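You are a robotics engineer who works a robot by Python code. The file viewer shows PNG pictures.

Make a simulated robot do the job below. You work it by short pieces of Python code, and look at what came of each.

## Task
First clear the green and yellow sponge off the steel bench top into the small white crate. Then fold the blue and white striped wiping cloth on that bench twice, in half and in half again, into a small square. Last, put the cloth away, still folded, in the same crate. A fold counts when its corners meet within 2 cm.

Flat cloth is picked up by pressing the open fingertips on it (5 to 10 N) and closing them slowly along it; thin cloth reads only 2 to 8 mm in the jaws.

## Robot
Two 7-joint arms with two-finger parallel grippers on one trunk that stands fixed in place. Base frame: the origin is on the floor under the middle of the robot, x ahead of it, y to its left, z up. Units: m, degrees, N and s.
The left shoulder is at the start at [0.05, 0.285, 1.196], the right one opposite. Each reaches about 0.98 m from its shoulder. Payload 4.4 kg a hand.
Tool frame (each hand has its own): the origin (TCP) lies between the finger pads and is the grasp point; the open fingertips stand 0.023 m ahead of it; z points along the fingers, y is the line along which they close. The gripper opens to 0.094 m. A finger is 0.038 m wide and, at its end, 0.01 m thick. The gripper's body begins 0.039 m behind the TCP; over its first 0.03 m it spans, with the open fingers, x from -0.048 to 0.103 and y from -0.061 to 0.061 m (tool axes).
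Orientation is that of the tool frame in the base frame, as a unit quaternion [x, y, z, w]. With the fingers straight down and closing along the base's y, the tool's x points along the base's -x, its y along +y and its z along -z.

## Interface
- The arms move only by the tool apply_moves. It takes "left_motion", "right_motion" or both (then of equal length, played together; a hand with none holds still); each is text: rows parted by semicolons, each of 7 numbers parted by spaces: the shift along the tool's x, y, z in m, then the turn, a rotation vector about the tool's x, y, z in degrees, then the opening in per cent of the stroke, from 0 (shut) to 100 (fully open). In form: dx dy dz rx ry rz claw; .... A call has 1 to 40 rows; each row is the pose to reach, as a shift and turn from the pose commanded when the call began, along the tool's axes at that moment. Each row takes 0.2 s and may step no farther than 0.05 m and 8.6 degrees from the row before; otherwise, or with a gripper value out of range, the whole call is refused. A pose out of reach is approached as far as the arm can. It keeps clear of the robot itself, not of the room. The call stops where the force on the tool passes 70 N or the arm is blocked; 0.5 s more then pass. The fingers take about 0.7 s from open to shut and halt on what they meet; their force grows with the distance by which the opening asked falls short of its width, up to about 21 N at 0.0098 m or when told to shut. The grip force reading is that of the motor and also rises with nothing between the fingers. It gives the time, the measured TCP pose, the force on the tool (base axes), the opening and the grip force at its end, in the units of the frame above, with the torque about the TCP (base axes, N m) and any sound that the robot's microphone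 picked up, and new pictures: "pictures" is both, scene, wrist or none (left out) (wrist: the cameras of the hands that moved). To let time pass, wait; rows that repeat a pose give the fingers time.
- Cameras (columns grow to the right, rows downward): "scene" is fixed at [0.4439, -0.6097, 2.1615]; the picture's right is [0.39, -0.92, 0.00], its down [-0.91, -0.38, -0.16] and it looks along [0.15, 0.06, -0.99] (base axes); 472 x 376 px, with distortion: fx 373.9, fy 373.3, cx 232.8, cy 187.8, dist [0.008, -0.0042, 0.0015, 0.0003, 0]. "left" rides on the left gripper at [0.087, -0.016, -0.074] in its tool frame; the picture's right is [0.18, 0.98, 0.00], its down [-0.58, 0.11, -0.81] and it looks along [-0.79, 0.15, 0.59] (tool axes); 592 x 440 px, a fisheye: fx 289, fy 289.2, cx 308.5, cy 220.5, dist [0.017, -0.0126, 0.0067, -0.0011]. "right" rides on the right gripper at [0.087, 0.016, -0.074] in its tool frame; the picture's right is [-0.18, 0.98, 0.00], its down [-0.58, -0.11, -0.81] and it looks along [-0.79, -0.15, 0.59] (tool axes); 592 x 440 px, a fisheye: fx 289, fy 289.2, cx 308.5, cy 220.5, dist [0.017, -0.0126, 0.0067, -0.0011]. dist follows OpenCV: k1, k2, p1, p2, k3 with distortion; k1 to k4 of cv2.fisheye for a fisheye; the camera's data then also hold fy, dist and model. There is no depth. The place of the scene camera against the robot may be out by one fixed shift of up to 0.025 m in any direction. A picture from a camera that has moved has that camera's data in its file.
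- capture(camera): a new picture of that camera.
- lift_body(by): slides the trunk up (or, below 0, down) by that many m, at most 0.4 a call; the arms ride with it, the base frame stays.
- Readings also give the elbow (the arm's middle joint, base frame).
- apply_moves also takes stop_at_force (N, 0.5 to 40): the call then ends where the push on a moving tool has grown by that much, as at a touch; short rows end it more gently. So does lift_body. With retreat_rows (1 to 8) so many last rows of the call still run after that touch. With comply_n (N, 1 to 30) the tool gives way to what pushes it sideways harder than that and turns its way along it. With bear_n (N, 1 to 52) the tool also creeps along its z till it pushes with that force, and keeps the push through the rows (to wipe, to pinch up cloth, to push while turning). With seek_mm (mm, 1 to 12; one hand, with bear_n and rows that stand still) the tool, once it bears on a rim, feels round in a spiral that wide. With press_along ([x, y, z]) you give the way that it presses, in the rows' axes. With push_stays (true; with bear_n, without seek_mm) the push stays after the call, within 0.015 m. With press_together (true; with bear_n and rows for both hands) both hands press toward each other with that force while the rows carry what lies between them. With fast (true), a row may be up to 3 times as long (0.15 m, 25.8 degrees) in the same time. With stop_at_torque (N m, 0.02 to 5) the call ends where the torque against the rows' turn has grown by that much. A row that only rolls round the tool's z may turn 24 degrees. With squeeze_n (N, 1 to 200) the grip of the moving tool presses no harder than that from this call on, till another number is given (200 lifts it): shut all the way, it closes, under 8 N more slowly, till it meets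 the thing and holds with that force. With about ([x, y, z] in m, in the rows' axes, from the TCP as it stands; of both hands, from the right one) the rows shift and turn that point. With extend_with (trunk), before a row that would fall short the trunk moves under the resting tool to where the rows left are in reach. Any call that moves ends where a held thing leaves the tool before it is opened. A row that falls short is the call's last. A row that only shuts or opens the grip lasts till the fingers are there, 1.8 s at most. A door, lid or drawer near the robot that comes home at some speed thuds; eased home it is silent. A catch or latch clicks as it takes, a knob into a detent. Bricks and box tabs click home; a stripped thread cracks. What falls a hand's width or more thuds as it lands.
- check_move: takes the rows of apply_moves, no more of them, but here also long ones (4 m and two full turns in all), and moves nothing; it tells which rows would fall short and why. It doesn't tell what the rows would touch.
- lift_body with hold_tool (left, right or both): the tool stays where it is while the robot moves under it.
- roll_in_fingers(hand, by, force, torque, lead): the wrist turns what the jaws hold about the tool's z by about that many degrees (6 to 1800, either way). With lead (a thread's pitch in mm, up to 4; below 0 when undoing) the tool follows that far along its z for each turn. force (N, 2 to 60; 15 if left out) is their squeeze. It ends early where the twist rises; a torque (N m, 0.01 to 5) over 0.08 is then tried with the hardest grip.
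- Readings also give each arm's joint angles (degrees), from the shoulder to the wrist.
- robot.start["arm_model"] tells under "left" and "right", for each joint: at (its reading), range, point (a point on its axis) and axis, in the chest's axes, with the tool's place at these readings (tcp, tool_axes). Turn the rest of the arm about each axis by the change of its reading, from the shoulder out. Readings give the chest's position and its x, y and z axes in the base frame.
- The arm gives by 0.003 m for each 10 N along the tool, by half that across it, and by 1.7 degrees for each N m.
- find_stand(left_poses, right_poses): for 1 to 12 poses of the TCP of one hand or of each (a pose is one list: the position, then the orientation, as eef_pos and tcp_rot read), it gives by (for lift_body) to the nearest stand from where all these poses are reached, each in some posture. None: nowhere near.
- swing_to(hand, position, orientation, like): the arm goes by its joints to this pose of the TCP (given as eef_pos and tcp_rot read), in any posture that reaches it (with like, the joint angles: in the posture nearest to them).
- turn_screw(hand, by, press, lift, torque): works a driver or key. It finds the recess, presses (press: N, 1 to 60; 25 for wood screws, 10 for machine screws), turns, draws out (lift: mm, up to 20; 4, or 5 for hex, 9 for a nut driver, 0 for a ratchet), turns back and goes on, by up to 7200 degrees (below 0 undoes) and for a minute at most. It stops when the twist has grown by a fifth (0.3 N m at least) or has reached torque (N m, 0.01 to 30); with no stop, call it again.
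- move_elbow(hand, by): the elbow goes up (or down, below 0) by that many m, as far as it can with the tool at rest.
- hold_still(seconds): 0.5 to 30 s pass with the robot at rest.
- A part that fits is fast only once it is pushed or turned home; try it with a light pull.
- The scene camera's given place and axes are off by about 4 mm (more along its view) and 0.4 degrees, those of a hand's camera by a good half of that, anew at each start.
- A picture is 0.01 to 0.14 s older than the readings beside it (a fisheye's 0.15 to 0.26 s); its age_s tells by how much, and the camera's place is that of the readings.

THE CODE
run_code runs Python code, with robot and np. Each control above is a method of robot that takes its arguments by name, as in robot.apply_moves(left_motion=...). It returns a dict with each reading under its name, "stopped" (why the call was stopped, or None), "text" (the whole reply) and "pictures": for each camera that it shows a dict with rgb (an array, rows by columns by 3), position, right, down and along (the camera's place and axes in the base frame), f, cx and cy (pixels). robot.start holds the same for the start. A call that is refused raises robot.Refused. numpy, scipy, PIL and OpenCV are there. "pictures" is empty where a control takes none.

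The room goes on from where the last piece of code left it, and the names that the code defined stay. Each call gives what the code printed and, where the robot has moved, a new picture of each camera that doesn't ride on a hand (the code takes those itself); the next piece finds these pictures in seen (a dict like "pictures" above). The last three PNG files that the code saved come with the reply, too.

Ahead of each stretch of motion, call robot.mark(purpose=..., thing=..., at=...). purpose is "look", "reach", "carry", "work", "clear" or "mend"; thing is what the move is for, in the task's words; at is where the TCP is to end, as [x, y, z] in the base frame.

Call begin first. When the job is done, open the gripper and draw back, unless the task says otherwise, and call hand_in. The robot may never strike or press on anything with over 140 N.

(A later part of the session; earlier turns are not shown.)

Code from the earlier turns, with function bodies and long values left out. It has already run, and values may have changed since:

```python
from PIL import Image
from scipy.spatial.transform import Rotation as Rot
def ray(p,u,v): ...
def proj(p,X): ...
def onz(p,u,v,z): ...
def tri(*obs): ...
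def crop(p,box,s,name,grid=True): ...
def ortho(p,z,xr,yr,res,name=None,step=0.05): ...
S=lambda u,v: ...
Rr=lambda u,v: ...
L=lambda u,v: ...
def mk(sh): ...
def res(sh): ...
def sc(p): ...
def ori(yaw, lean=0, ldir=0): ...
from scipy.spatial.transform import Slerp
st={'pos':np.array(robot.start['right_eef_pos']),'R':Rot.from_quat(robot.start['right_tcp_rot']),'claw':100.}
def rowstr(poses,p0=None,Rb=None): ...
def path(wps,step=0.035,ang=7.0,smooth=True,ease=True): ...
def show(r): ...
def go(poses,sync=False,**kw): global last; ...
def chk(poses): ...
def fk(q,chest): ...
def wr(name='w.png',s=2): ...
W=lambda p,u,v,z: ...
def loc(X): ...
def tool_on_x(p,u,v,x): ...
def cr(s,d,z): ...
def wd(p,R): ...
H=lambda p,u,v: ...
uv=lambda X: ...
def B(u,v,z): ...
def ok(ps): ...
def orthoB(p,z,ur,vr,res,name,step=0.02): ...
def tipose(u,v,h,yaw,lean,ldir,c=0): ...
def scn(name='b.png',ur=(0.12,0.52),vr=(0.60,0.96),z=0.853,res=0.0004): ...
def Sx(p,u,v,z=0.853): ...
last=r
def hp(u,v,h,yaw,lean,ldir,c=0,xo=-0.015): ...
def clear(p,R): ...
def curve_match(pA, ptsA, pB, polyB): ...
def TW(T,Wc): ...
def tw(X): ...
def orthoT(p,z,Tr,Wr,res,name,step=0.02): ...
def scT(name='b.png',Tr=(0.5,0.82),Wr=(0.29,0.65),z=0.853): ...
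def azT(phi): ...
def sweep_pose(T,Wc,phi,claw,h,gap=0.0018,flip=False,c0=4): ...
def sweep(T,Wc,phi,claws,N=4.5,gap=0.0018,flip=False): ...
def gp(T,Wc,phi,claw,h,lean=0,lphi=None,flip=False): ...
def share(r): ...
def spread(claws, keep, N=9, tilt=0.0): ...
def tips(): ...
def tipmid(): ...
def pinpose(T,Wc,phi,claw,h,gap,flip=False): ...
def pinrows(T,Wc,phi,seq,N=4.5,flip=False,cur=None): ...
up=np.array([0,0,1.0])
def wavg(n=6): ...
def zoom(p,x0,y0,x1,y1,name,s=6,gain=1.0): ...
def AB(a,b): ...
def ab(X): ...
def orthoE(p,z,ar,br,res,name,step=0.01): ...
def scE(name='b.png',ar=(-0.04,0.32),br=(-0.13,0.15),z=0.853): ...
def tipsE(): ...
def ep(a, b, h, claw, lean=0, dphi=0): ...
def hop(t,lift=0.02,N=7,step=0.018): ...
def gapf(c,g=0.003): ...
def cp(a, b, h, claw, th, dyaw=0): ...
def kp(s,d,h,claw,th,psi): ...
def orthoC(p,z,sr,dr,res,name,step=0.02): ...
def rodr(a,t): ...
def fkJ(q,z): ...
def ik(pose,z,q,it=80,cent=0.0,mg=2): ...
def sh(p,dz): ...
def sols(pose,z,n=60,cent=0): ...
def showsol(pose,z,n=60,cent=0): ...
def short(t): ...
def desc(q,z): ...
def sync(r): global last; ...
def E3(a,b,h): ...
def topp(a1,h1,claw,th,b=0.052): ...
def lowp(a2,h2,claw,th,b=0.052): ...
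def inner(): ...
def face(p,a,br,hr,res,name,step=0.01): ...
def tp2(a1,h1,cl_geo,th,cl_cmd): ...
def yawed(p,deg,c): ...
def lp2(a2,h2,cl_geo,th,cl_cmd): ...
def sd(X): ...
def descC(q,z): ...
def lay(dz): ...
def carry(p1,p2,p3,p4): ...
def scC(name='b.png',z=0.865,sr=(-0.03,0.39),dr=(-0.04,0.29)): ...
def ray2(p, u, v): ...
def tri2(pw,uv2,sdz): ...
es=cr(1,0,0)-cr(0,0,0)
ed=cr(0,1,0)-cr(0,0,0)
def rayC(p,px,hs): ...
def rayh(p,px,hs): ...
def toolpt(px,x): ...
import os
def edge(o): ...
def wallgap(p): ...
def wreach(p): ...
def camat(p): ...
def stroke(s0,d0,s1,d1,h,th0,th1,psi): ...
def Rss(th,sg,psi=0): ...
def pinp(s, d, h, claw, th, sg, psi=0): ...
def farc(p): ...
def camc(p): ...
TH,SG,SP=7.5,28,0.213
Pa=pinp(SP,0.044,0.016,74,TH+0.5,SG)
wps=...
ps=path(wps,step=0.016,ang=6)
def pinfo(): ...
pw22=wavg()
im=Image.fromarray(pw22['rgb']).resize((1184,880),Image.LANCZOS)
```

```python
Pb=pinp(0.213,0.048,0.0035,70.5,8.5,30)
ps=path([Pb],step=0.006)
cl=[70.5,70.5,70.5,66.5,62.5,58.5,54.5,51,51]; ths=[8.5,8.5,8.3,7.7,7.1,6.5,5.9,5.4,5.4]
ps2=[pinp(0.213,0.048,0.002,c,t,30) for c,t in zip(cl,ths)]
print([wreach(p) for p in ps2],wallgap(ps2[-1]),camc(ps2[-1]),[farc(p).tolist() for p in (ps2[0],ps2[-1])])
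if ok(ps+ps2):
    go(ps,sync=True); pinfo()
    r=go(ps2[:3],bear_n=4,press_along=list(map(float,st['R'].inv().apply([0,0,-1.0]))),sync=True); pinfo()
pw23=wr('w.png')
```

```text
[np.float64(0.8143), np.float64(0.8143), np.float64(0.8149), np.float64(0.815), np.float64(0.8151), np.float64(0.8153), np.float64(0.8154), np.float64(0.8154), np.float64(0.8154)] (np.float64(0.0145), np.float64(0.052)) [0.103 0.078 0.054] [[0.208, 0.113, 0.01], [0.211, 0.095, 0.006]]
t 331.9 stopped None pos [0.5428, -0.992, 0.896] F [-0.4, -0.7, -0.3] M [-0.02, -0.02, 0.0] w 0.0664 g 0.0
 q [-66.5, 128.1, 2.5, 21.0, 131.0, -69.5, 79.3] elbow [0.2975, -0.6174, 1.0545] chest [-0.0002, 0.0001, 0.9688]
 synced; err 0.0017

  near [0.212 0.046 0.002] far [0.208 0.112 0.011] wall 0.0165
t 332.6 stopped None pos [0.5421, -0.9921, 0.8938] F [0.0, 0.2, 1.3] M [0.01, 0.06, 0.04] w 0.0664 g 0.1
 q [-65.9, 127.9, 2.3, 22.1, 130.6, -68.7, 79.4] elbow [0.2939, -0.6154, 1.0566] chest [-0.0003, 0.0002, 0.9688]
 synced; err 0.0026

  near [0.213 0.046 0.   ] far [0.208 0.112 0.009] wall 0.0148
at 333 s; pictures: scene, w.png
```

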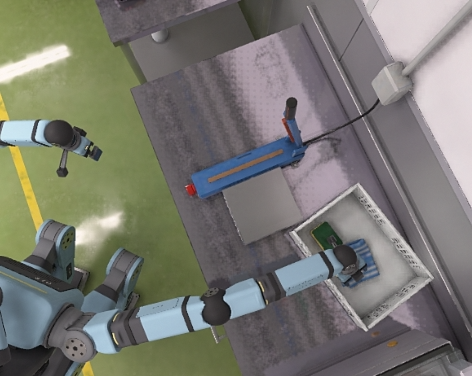

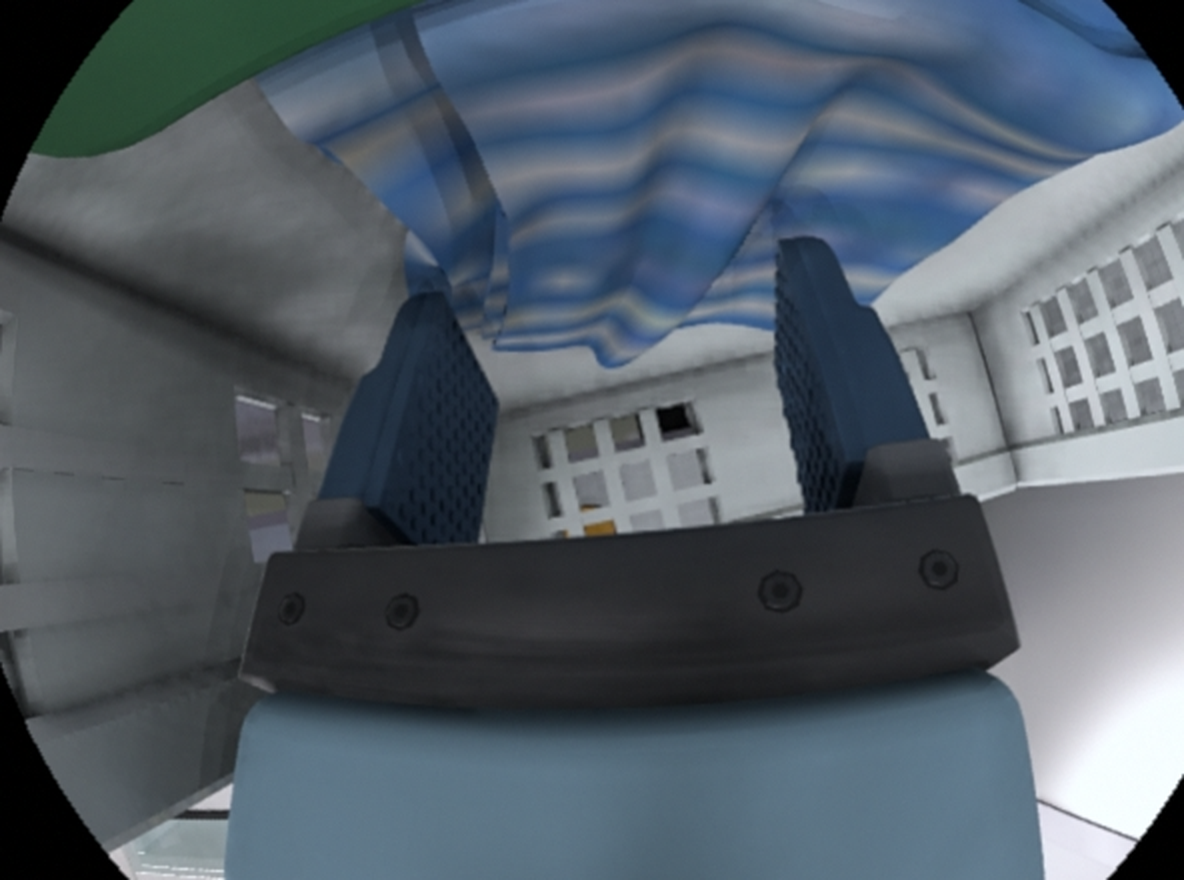

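```python
cl=[70.5,70.5,66.5,62.5,58.5,54.5,51,51]; ths=[8.4,8.3,7.7,7.1,6.5,5.9,5.5,5.5]
ps2=[pinp(0.213,0.046,0.0,c,t,30) for c,t in zip(cl,ths)]
if ok(ps2):
    r=go(ps2,bear_n=4,press_along=list(map(float,st['R'].inv().apply([0,0,-1.0]))),sync=True); pinfo()
pw24=wavg(); Image.fromarray(pw24['rgb']).resize((1184,880),Image.LANCZOS).save('w.png')
Image.fromarray(pw24['rgb']).crop((170,60,420,220)).resize((1250,800),Image.BICUBIC).save('z.png')
orthoC(pw24,0.864,(0.15,0.29),(0.0,0.13),0.00014,'c.png',0.01); print(sd(pw24['position']))
```

```text
t 333.9 stopped None pos [0.5409, -0.9901, 0.8911] F [-0.3, 1.2, 2.4] M [0.09, 0.05, 0.0] w 0.0593 g 0.0
 q [-66.2, 127.8, 2.7, 21.7, 130.9, -70.3, 79.0] elbow [0.2933, -0.6152, 1.0557] chest [-0.0004, 0.0005, 0.9688]
 synced; err 0.0063

  near [ 0.211  0.047 -0.002] far [0.207 0.105 0.005] wall 0.0148
[0.102 0.078 0.055]
at 334 s; pictures: scene, w.png, z.png, c.png
```

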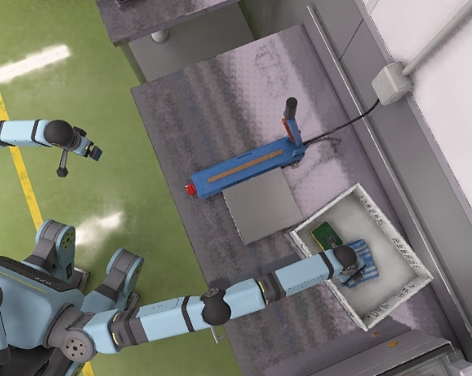

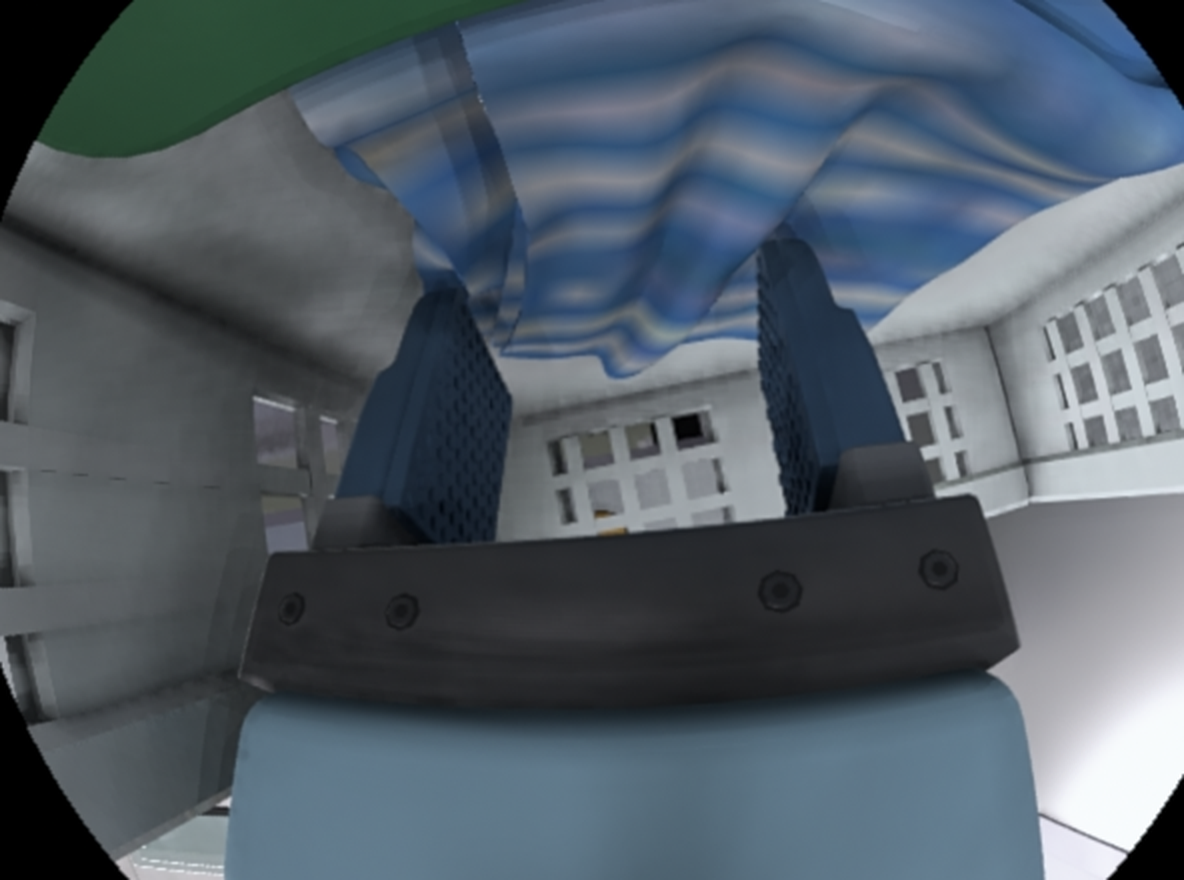

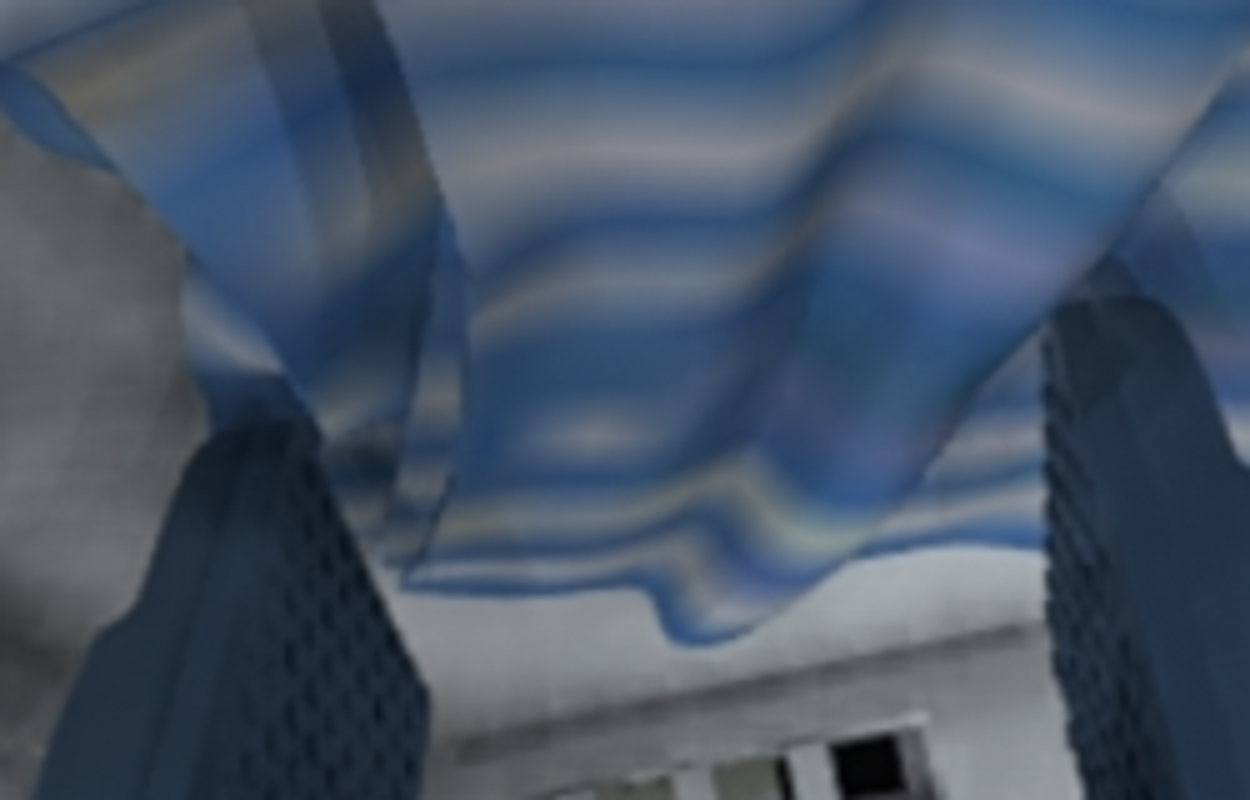

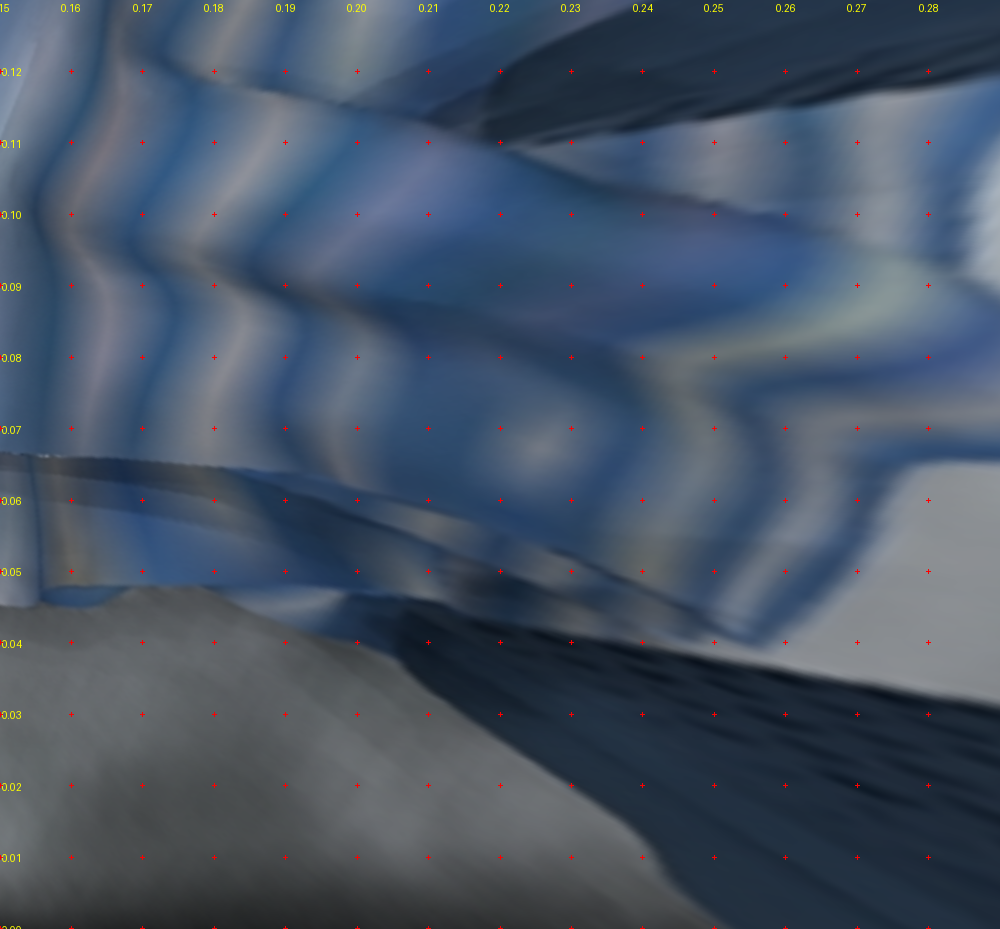

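```python
print(last['text'][-330:])
w0=last['right_width']; R=st['R']; p0=st['pos'].copy()
ps=[(p0+R.apply([0,-(w0-0.0933*cg/100)/2,0])-up*0.0003,R,cc) for cg,cc in [(61,59),(57,54.5),(52.5,50),(50,50),(50,50)]]
if ok(ps):
    r=go(ps,sync=True); pinfo()
pw25=wavg(); Image.fromarray(pw25['rgb']).resize((1184,880),Image.LANCZOS).save('w.png')
Image.fromarray(pw25['rgb']).crop((170,60,420,220)).resize((1250,800),Image.BICUBIC).save('z.png')
orthoC(pw25,0.864,(0.15,0.29),(0.0,0.13),0.00014,'c.png',0.01); print(sd(pw25['position']))
```

```text
arm can: row 4 (row 4: joint 1 at its end (1 is at the shoulder); short by 0.001 m and 0.0 degrees)
right joints allow a turn about the tool's z of: [90.0, -250.0]
trunk travel left (down, up): [-0.046, 0.517]
chest position: [-0.0004, 0.0005, 0.9688]
chest axes: [[1.0, 0.0, 0.0002], [0.0, 1.0, -0.0004], [-0.0002, 0.0004, 1.0]]
t 335.1 stopped None pos [0.5347, -0.9886, 0.8914] F [0.5, -1.0, 4.7] M [0.06, 0.02, 0.01] w 0.047 g 0.0
 q [-64.3, 127.5, 1.7, 24.2, 129.9, -69.9, 80.3] elbow [0.2906, -0.6163, 1.0601] chest [-0.0005, 0.0006, 0.9688]
 synced; err 0.002

  near [ 0.213  0.047 -0.001] far [0.21  0.093 0.004] wall 0.0098
[0.103 0.074 0.053]
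at 335 s; pictures: scene, w.png, z.png, c.png
```

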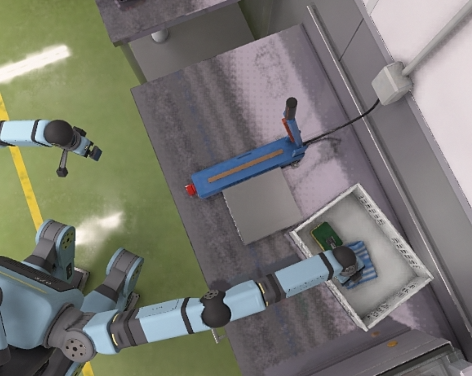

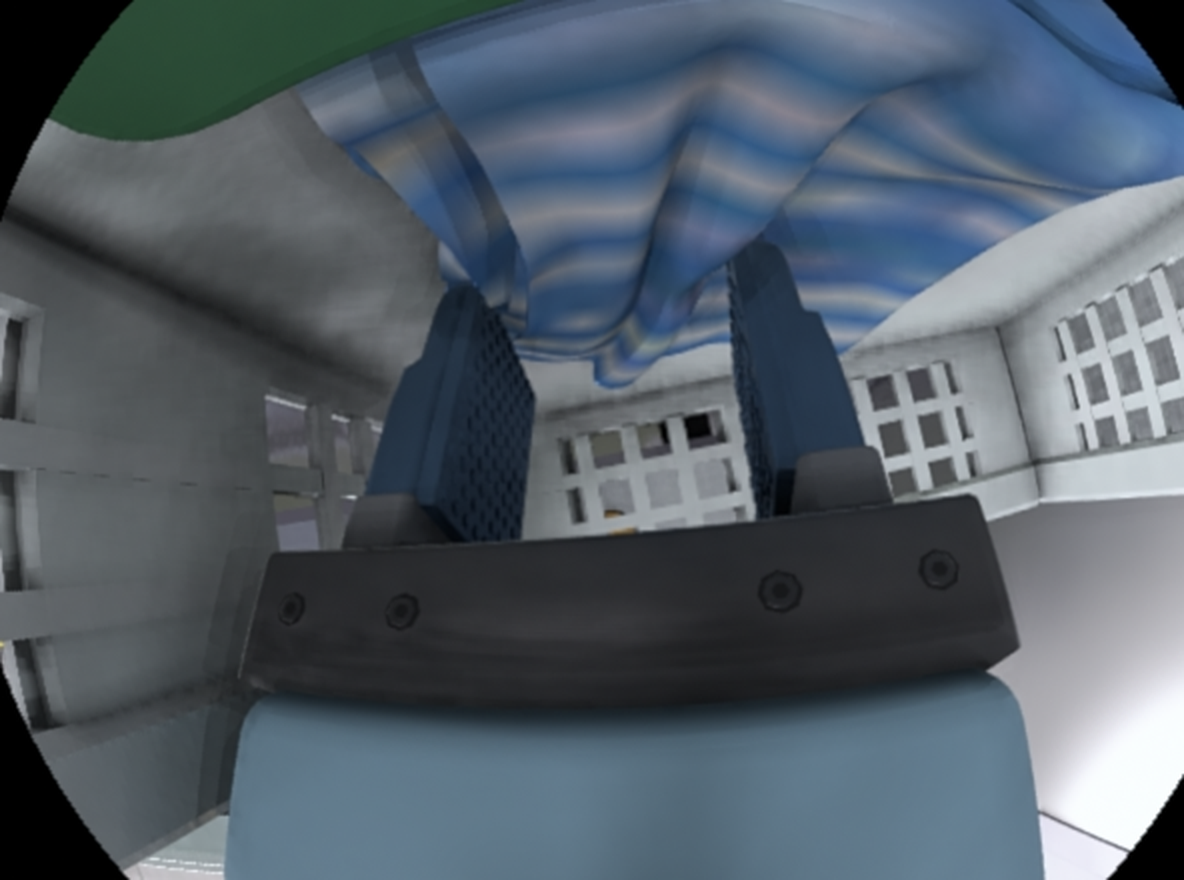

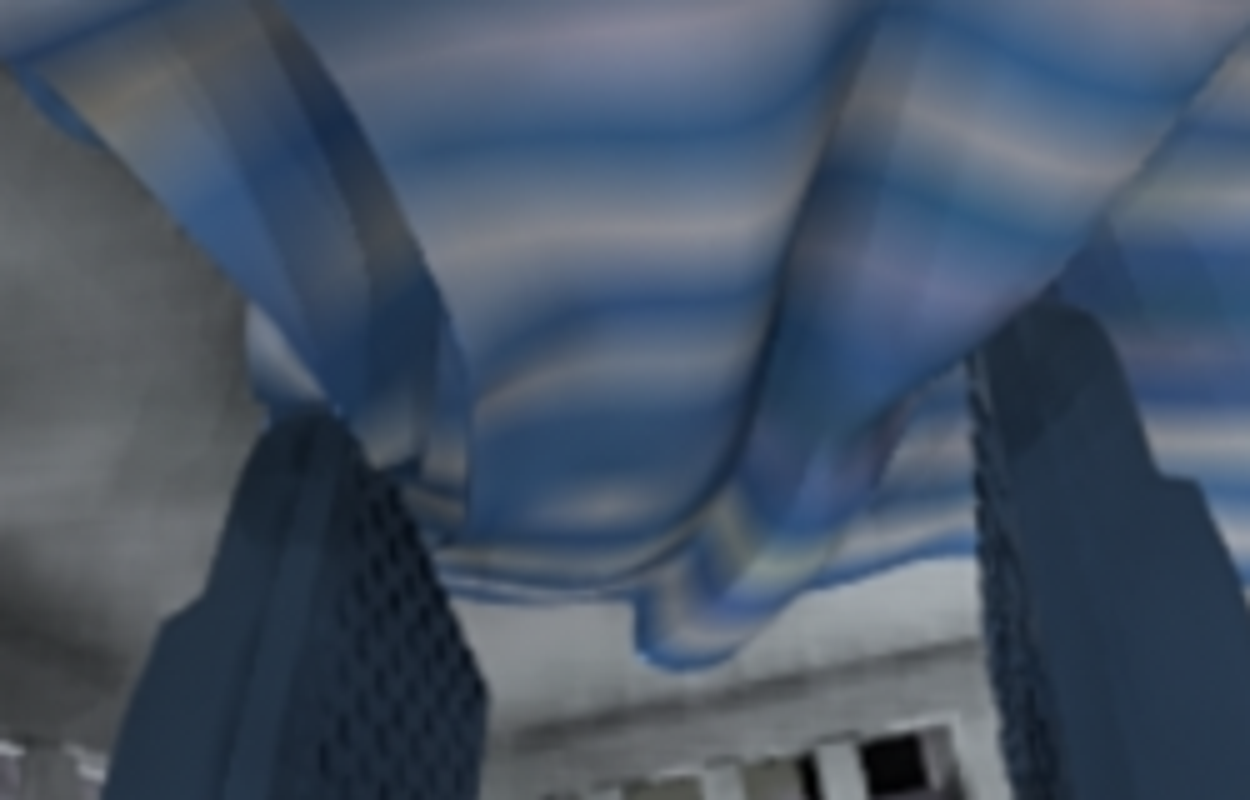

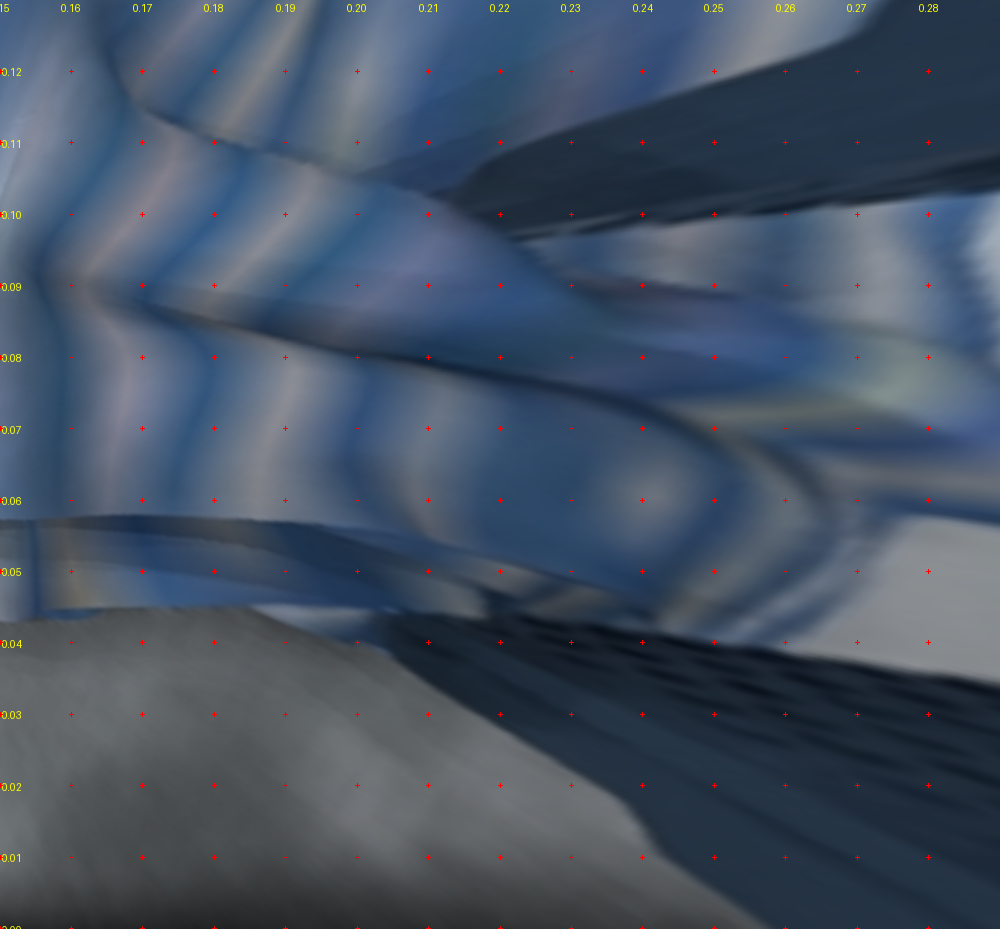

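```python
w0=last['right_width']; R=st['R']; p0=st['pos'].copy()
ps=[(p0+R.apply([0,-(w0-0.0933*cg/100)/2,0]),R,cc) for cg,cc in [(48,45),(45,45),(45,45)]]
pe=ps[-1][0]
ps+=[(pe+up*z_,R,45) for z_ in (0.003,0.009,0.018,0.03)]
print(wallgap(ps[2]))
robot.mark(purpose='mend',thing='folded wiping cloth',at=list(map(float,ps[-1][0])))
if ok(ps):
    r=go(ps,sync=True); pinfo()
pw26=wavg(); Image.fromarray(pw26['rgb']).resize((1184,880),Image.LANCZOS).save('w.png')
orthoC(pw26,0.863,(0.15,0.29),(0.0,0.13),0.00014,'c.png',0.01); print(sd(pw26['position']))
```

```text
(np.float64(0.0074), np.float64(0.0486))
t 337.0 stopped None pos [0.5332, -0.9883, 0.9198] F [-0.1, -0.9, 0.8] M [-0.03, -0.02, 0.0] w 0.0423 g 0.0
 q [-61.2, 128.3, -1.5, 24.1, 131.3, -71.4, 79.0] elbow [0.2861, -0.6142, 1.0772] chest [-0.0002, -0.0, 0.9691]
 synced; err 0.0017

  near [0.213 0.048 0.028] far [0.21  0.09  0.033] wall 0.0122
[0.104 0.071 0.081]
at 337 s; pictures: scene, w.png, c.png
```

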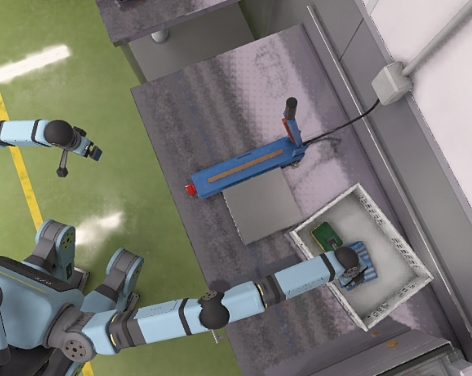

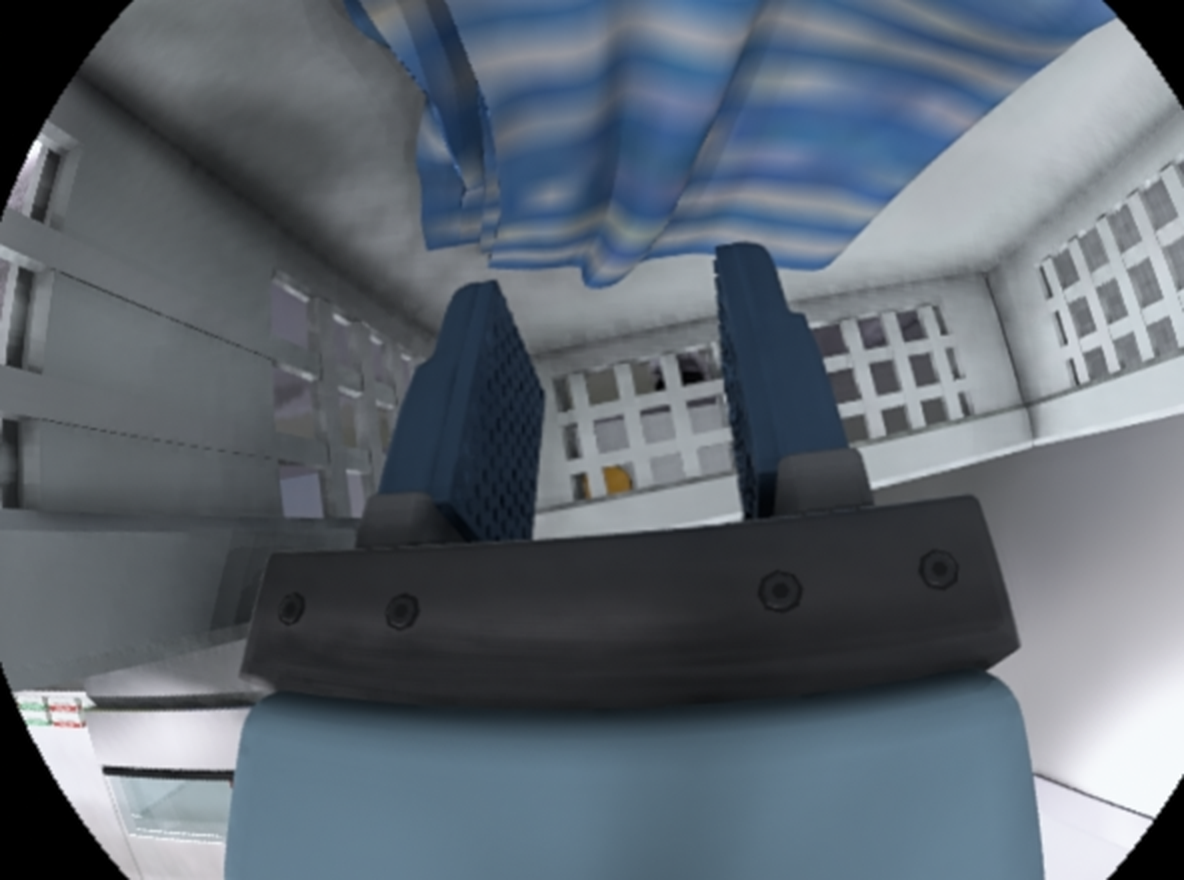

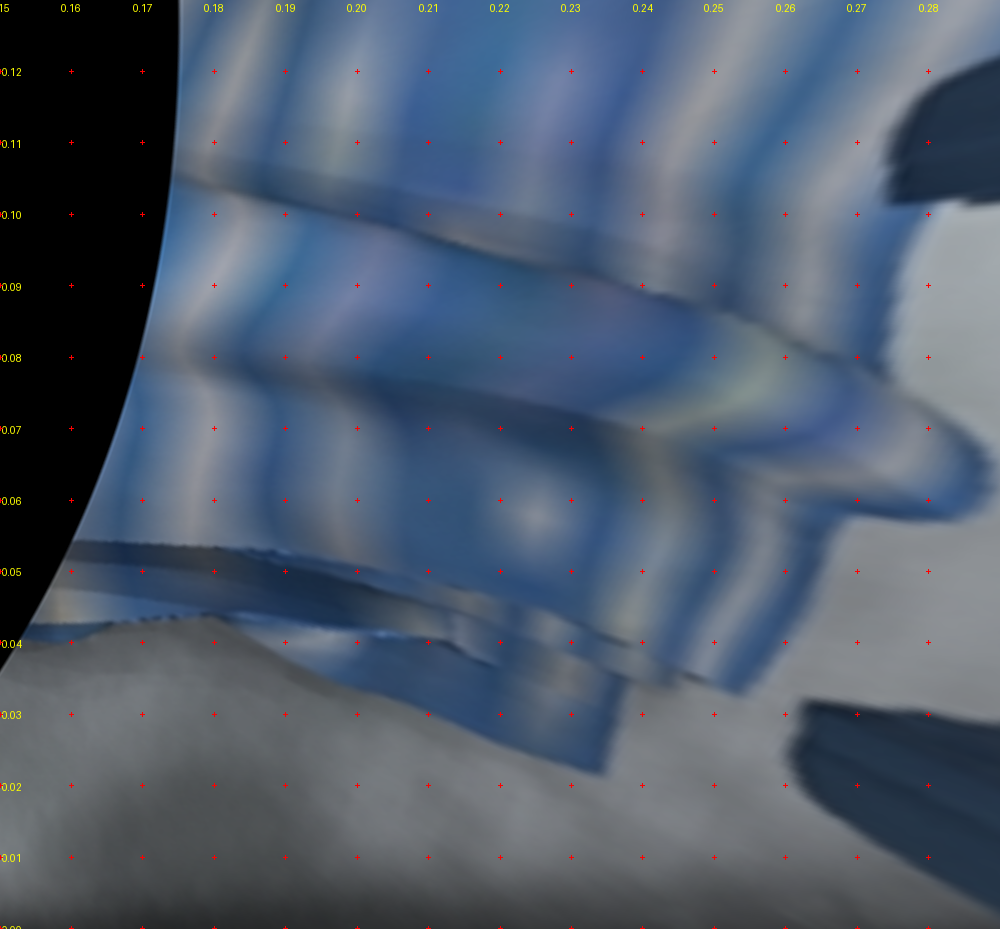

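```python
Pv=kp(0.222,0.085,0.065,85,24,8)
ps=path([pinp(0.213,0.046,0.042,55,12,20),Pv],step=0.016,ang=6)
print(min(wallgap(p)[0] for p in ps),max(wreach(p) for p in ps),(proj(camat(Pv),np.array([cr(0.236,0.021,0.862),cr(0.251,0.034,0.865)]))*2).round().tolist())
for alt in [kp(0.222,0.075,0.085,100,24,8),kp(0.222,0.10,0.06,45,28,10),kp(0.222,0.065,0.10,100,24,8)]:
    print(wreach(alt),(proj(camat(alt),np.array([cr(0.236,0.021,0.862),cr(0.251,0.034,0.865)]))*2).round().tolist())
```

```text
0.0117 0.8115 [[381.0, 346.0], [438.0, 359.0]]
0.8055 [[398.0, 299.0], [451.0, 312.0]]
0.8111 [[344.0, 399.0], [402.0, 406.0]]
0.7995 [[416.0, 265.0], [466.0, 278.0]]
at 337 s; pictures: none, as the robot has not moved
```

```python
Pv=kp(0.222,0.062,0.098,100,22,6)
ps=path([pinp(0.213,0.042,0.05,65,13,18),Pv],step=0.018,ang=6)
robot.mark(purpose='clear',thing='folded wiping cloth',at=list(map(float,Pv[0])))
print(min(wallgap(p)[0] for p in ps))
if ok(ps): go(ps+[ps[-1]],sync=True)
pw27=wavg(); Image.fromarray(pw27['rgb']).resize((1184,880),Image.LANCZOS).save('w.png'); print(sd(pw27['position']))
orthoC(pw27,0.863,(0.20,0.28),(0.0,0.07),0.0001,'c.png',0.01); orthoC(pw26,0.863,(0.20,0.28),(0.0,0.07),0.0001,'d.png',0.01)
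im=Image.new('RGB',(1600,700)); im.paste(Image.open('c.png'),(0,0)); im.paste(Image.open('d.png'),(800,0)); im.save('c.png'); os.remove('d.png')
```

```text
0.0126
t 338.8 stopped None pos [0.5192, -0.9853, 0.9798] F [-0.7, -0.4, 0.1] M [-0.01, 0.01, 0.03] w 0.0941 g 0.1
 q [-42.2, 119.5, 6.5, 30.5, 137.5, -68.8, 80.6] elbow [0.2037, -0.6492, 1.1077] chest [-0.0002, 0.0001, 0.9691]
 synced; err 0.0013

[0.134 0.05  0.194]
at 339 s; pictures: scene, w.png, c.png
```

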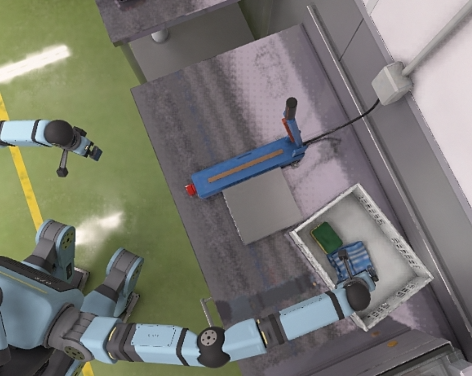

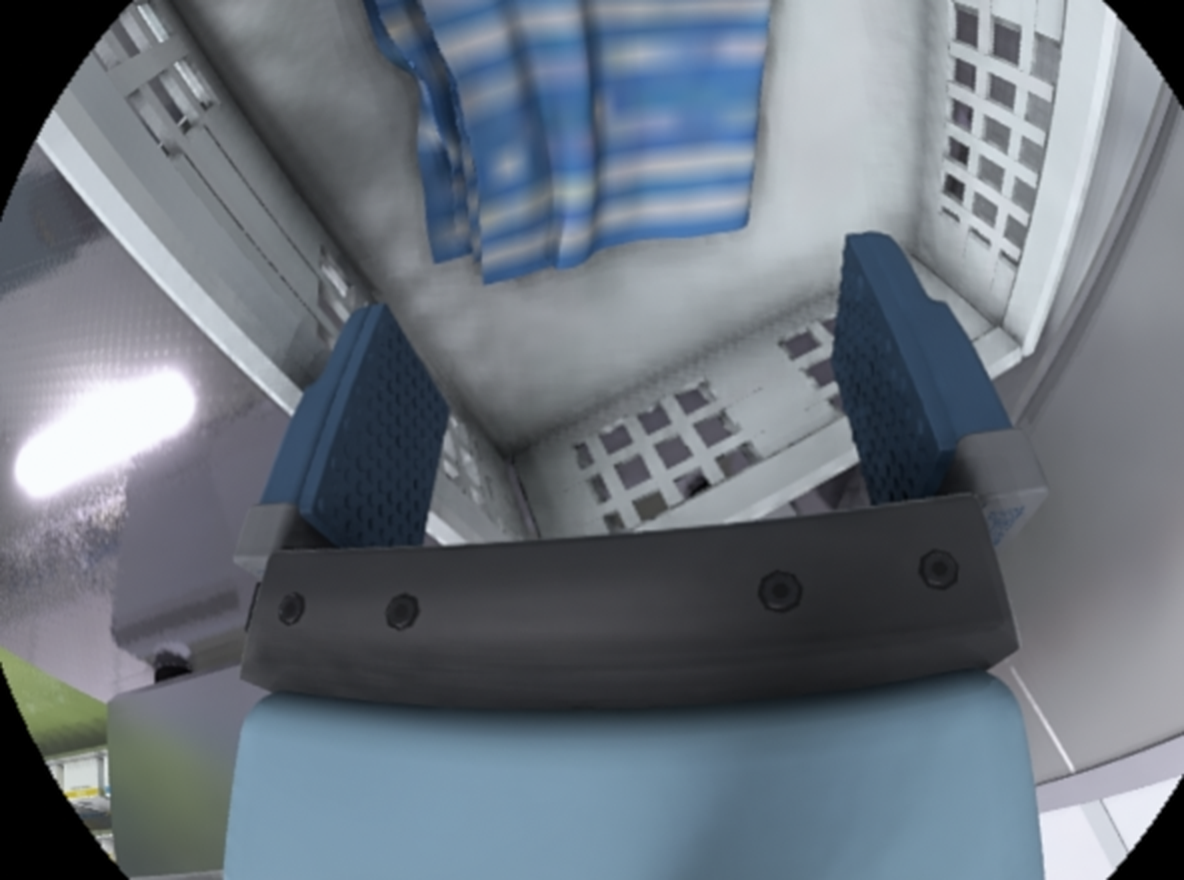

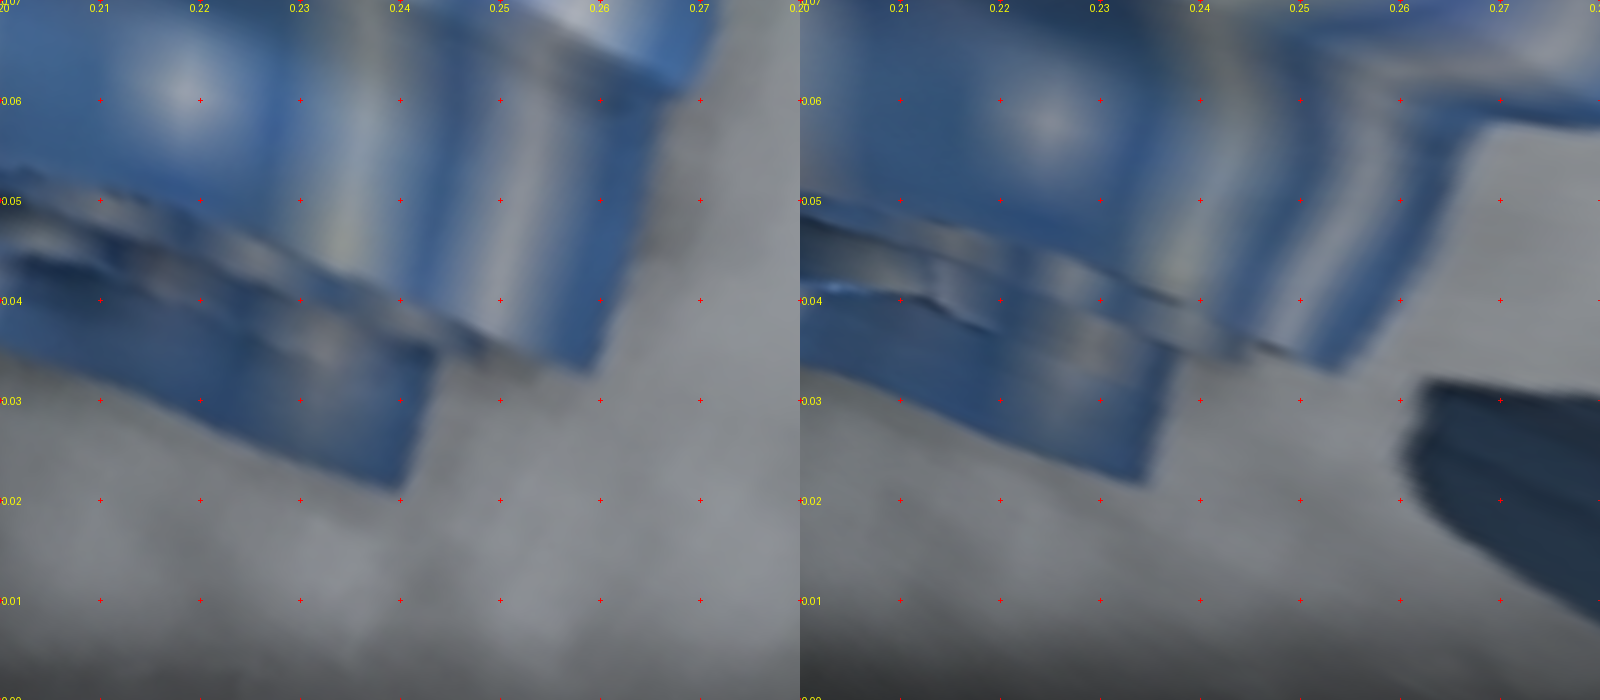

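```python
orthoC(pw27,0.869,(0.16,0.30),(0.0,0.17),0.00017,'c.png',0.01); pS=scC('b.png',z=0.868,sr=(0.0,0.34),dr=(-0.02,0.24))
def seqp(ps_): return [(wallgap(p)[0],wreach(p),camc(p)[2]) for p in ps_]
for th,sg,psi in [(14,22,4),(13,24,6),(15,22,6),(12,25,3)]:
    A_=pinp(0.22,0.072,0.02,31,th,sg,psi); B_=pinp(0.22,0.072,0.002,31,th,sg,psi); C_=pinp(0.22,0.072,0.002,2,th-1,sg,psi+3); D_=pinp(0.204,0.072,0.012,2,th-1,sg,psi+8)
    print((th,sg,psi),farc(B_),np.array(seqp([A_,B_,C_,D_])).tolist(),short(chk([A_,B_,C_,D_])))
```

```text
(14, 22, 4) [0.219 0.1   0.008] [[0.0206, 0.8195, 0.088], [0.0164, 0.8178, 0.07], [0.0056, 0.8104, 0.067], [0.0075, 0.8093, 0.077]] every row is in reach
(13, 24, 6) [0.22  0.1   0.008] [[0.0231, 0.8222, 0.084], [0.0195, 0.8205, 0.066], [0.0078, 0.8134, 0.064], [0.0096, 0.8133, 0.074]] row 1, 2 (row 1: joint 1 at its end (1 is at the shoulder); short by 0.009 m and 3.0 degrees
(15, 22, 6) [0.22  0.1   0.009] [[0.0201, 0.8179, 0.088], [0.0159, 0.8162, 0.07], [0.0042, 0.8087, 0.067], [0.0061, 0.8078, 0.077]] every row is in reach
(12, 25, 3) [0.219 0.1   0.007] [[0.0229, 0.8217, 0.082], [0.0193, 0.82, 0.064], [0.0095, 0.8131, 0.062], [0.0111, 0.8131, 0.072]] row 1, 2 (row 1: joint 1 at its end (1 is at the shoulder); short by 0.009 m and 3.0 degrees
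at 339 s; pictures: scene, c.png, b.png
```

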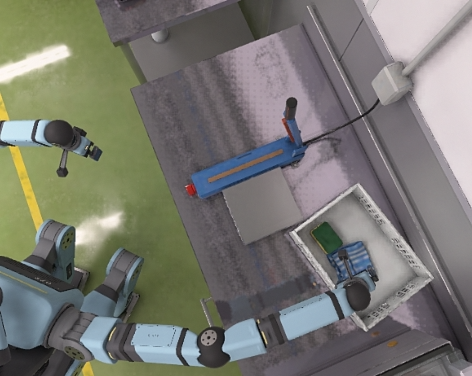

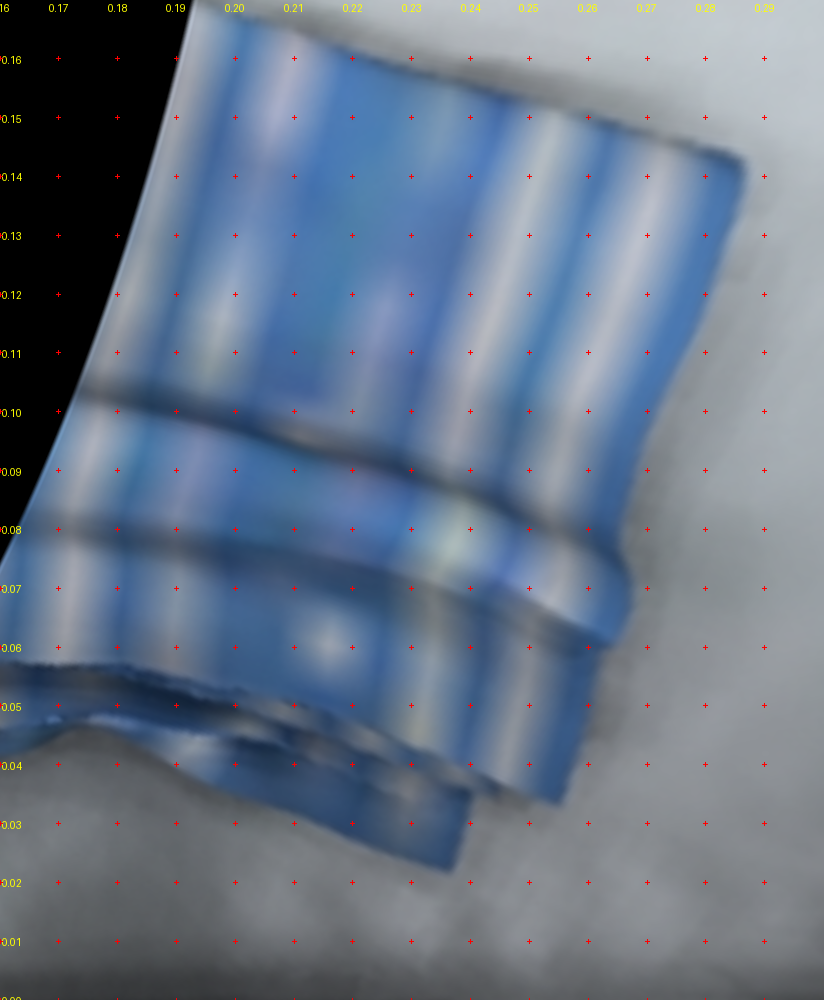

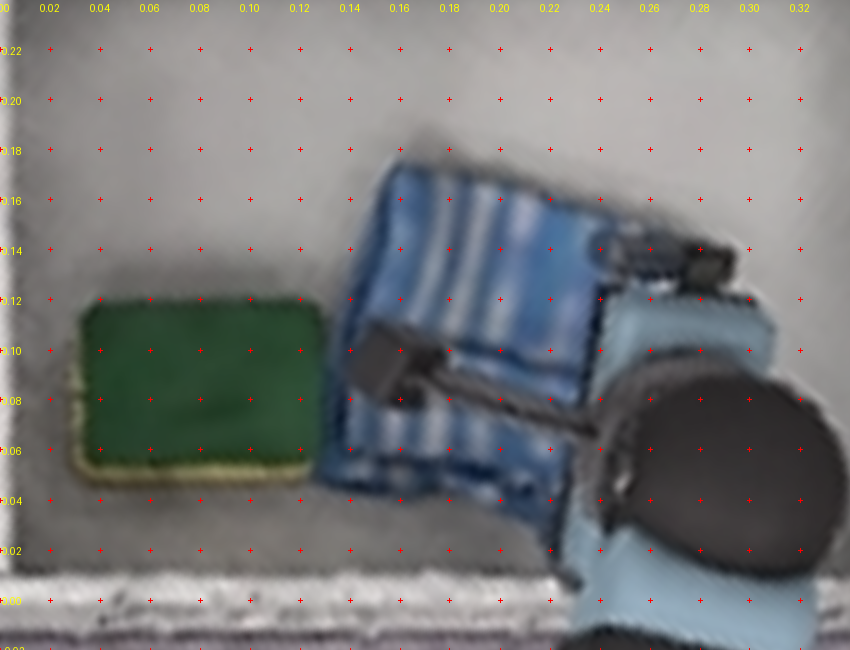

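```python
A_=pinp(0.22,0.070,0.020,31,17.5,22,5); B_=pinp(0.22,0.071,0.004,30,15.5,22,5)
ps=path([pinp(0.215,0.05,0.05,50,19,14,5),A_,B_],step=0.014,ang=6)
cls=[(26,22),(19,14),(12,6),(5,0),(3,0),(3,0),(3,0)]
ps2=[]
for i,(cg,cc) in enumerate(cls):
    p=pinp(0.22,0.072,0.004,cg,15.5-min(i+1,4)*0.6,22,5+min(i+1,4)*0.7); ps2.append((p[0],p[1],cc))
print(min(wallgap(p)[0] for p in ps+ps2),max(wreach(p) for p in ps+ps2))
robot.mark(purpose='mend',thing='folded wiping cloth',at=list(map(float,ps2[-1][0])))
if ok(ps+ps2):
    go(ps,sync=True); pinfo()
pw28=wr('w.png'); Image.fromarray(pw28['rgb']).crop((190,60,410,220)).resize((1100,800),Image.BICUBIC).save('z.png')
```

```text
0.0064 0.8143
t 341.0 stopped None pos [0.5389, -1.0038, 0.8959] F [0.0, 0.4, -0.2] M [0.03, 0.0, 0.01] w 0.0286 g 0.0
 q [-64.1, 124.8, 6.5, 21.8, 133.6, -65.9, 80.7] elbow [0.2751, -0.6273, 1.0544] chest [-0.0004, 0.0003, 0.9691]
 synced; err 0.0015

  near [0.219 0.072 0.004] far [0.218 0.099 0.011] wall 0.0146
at 341 s; pictures: scene, w.png, z.png
```

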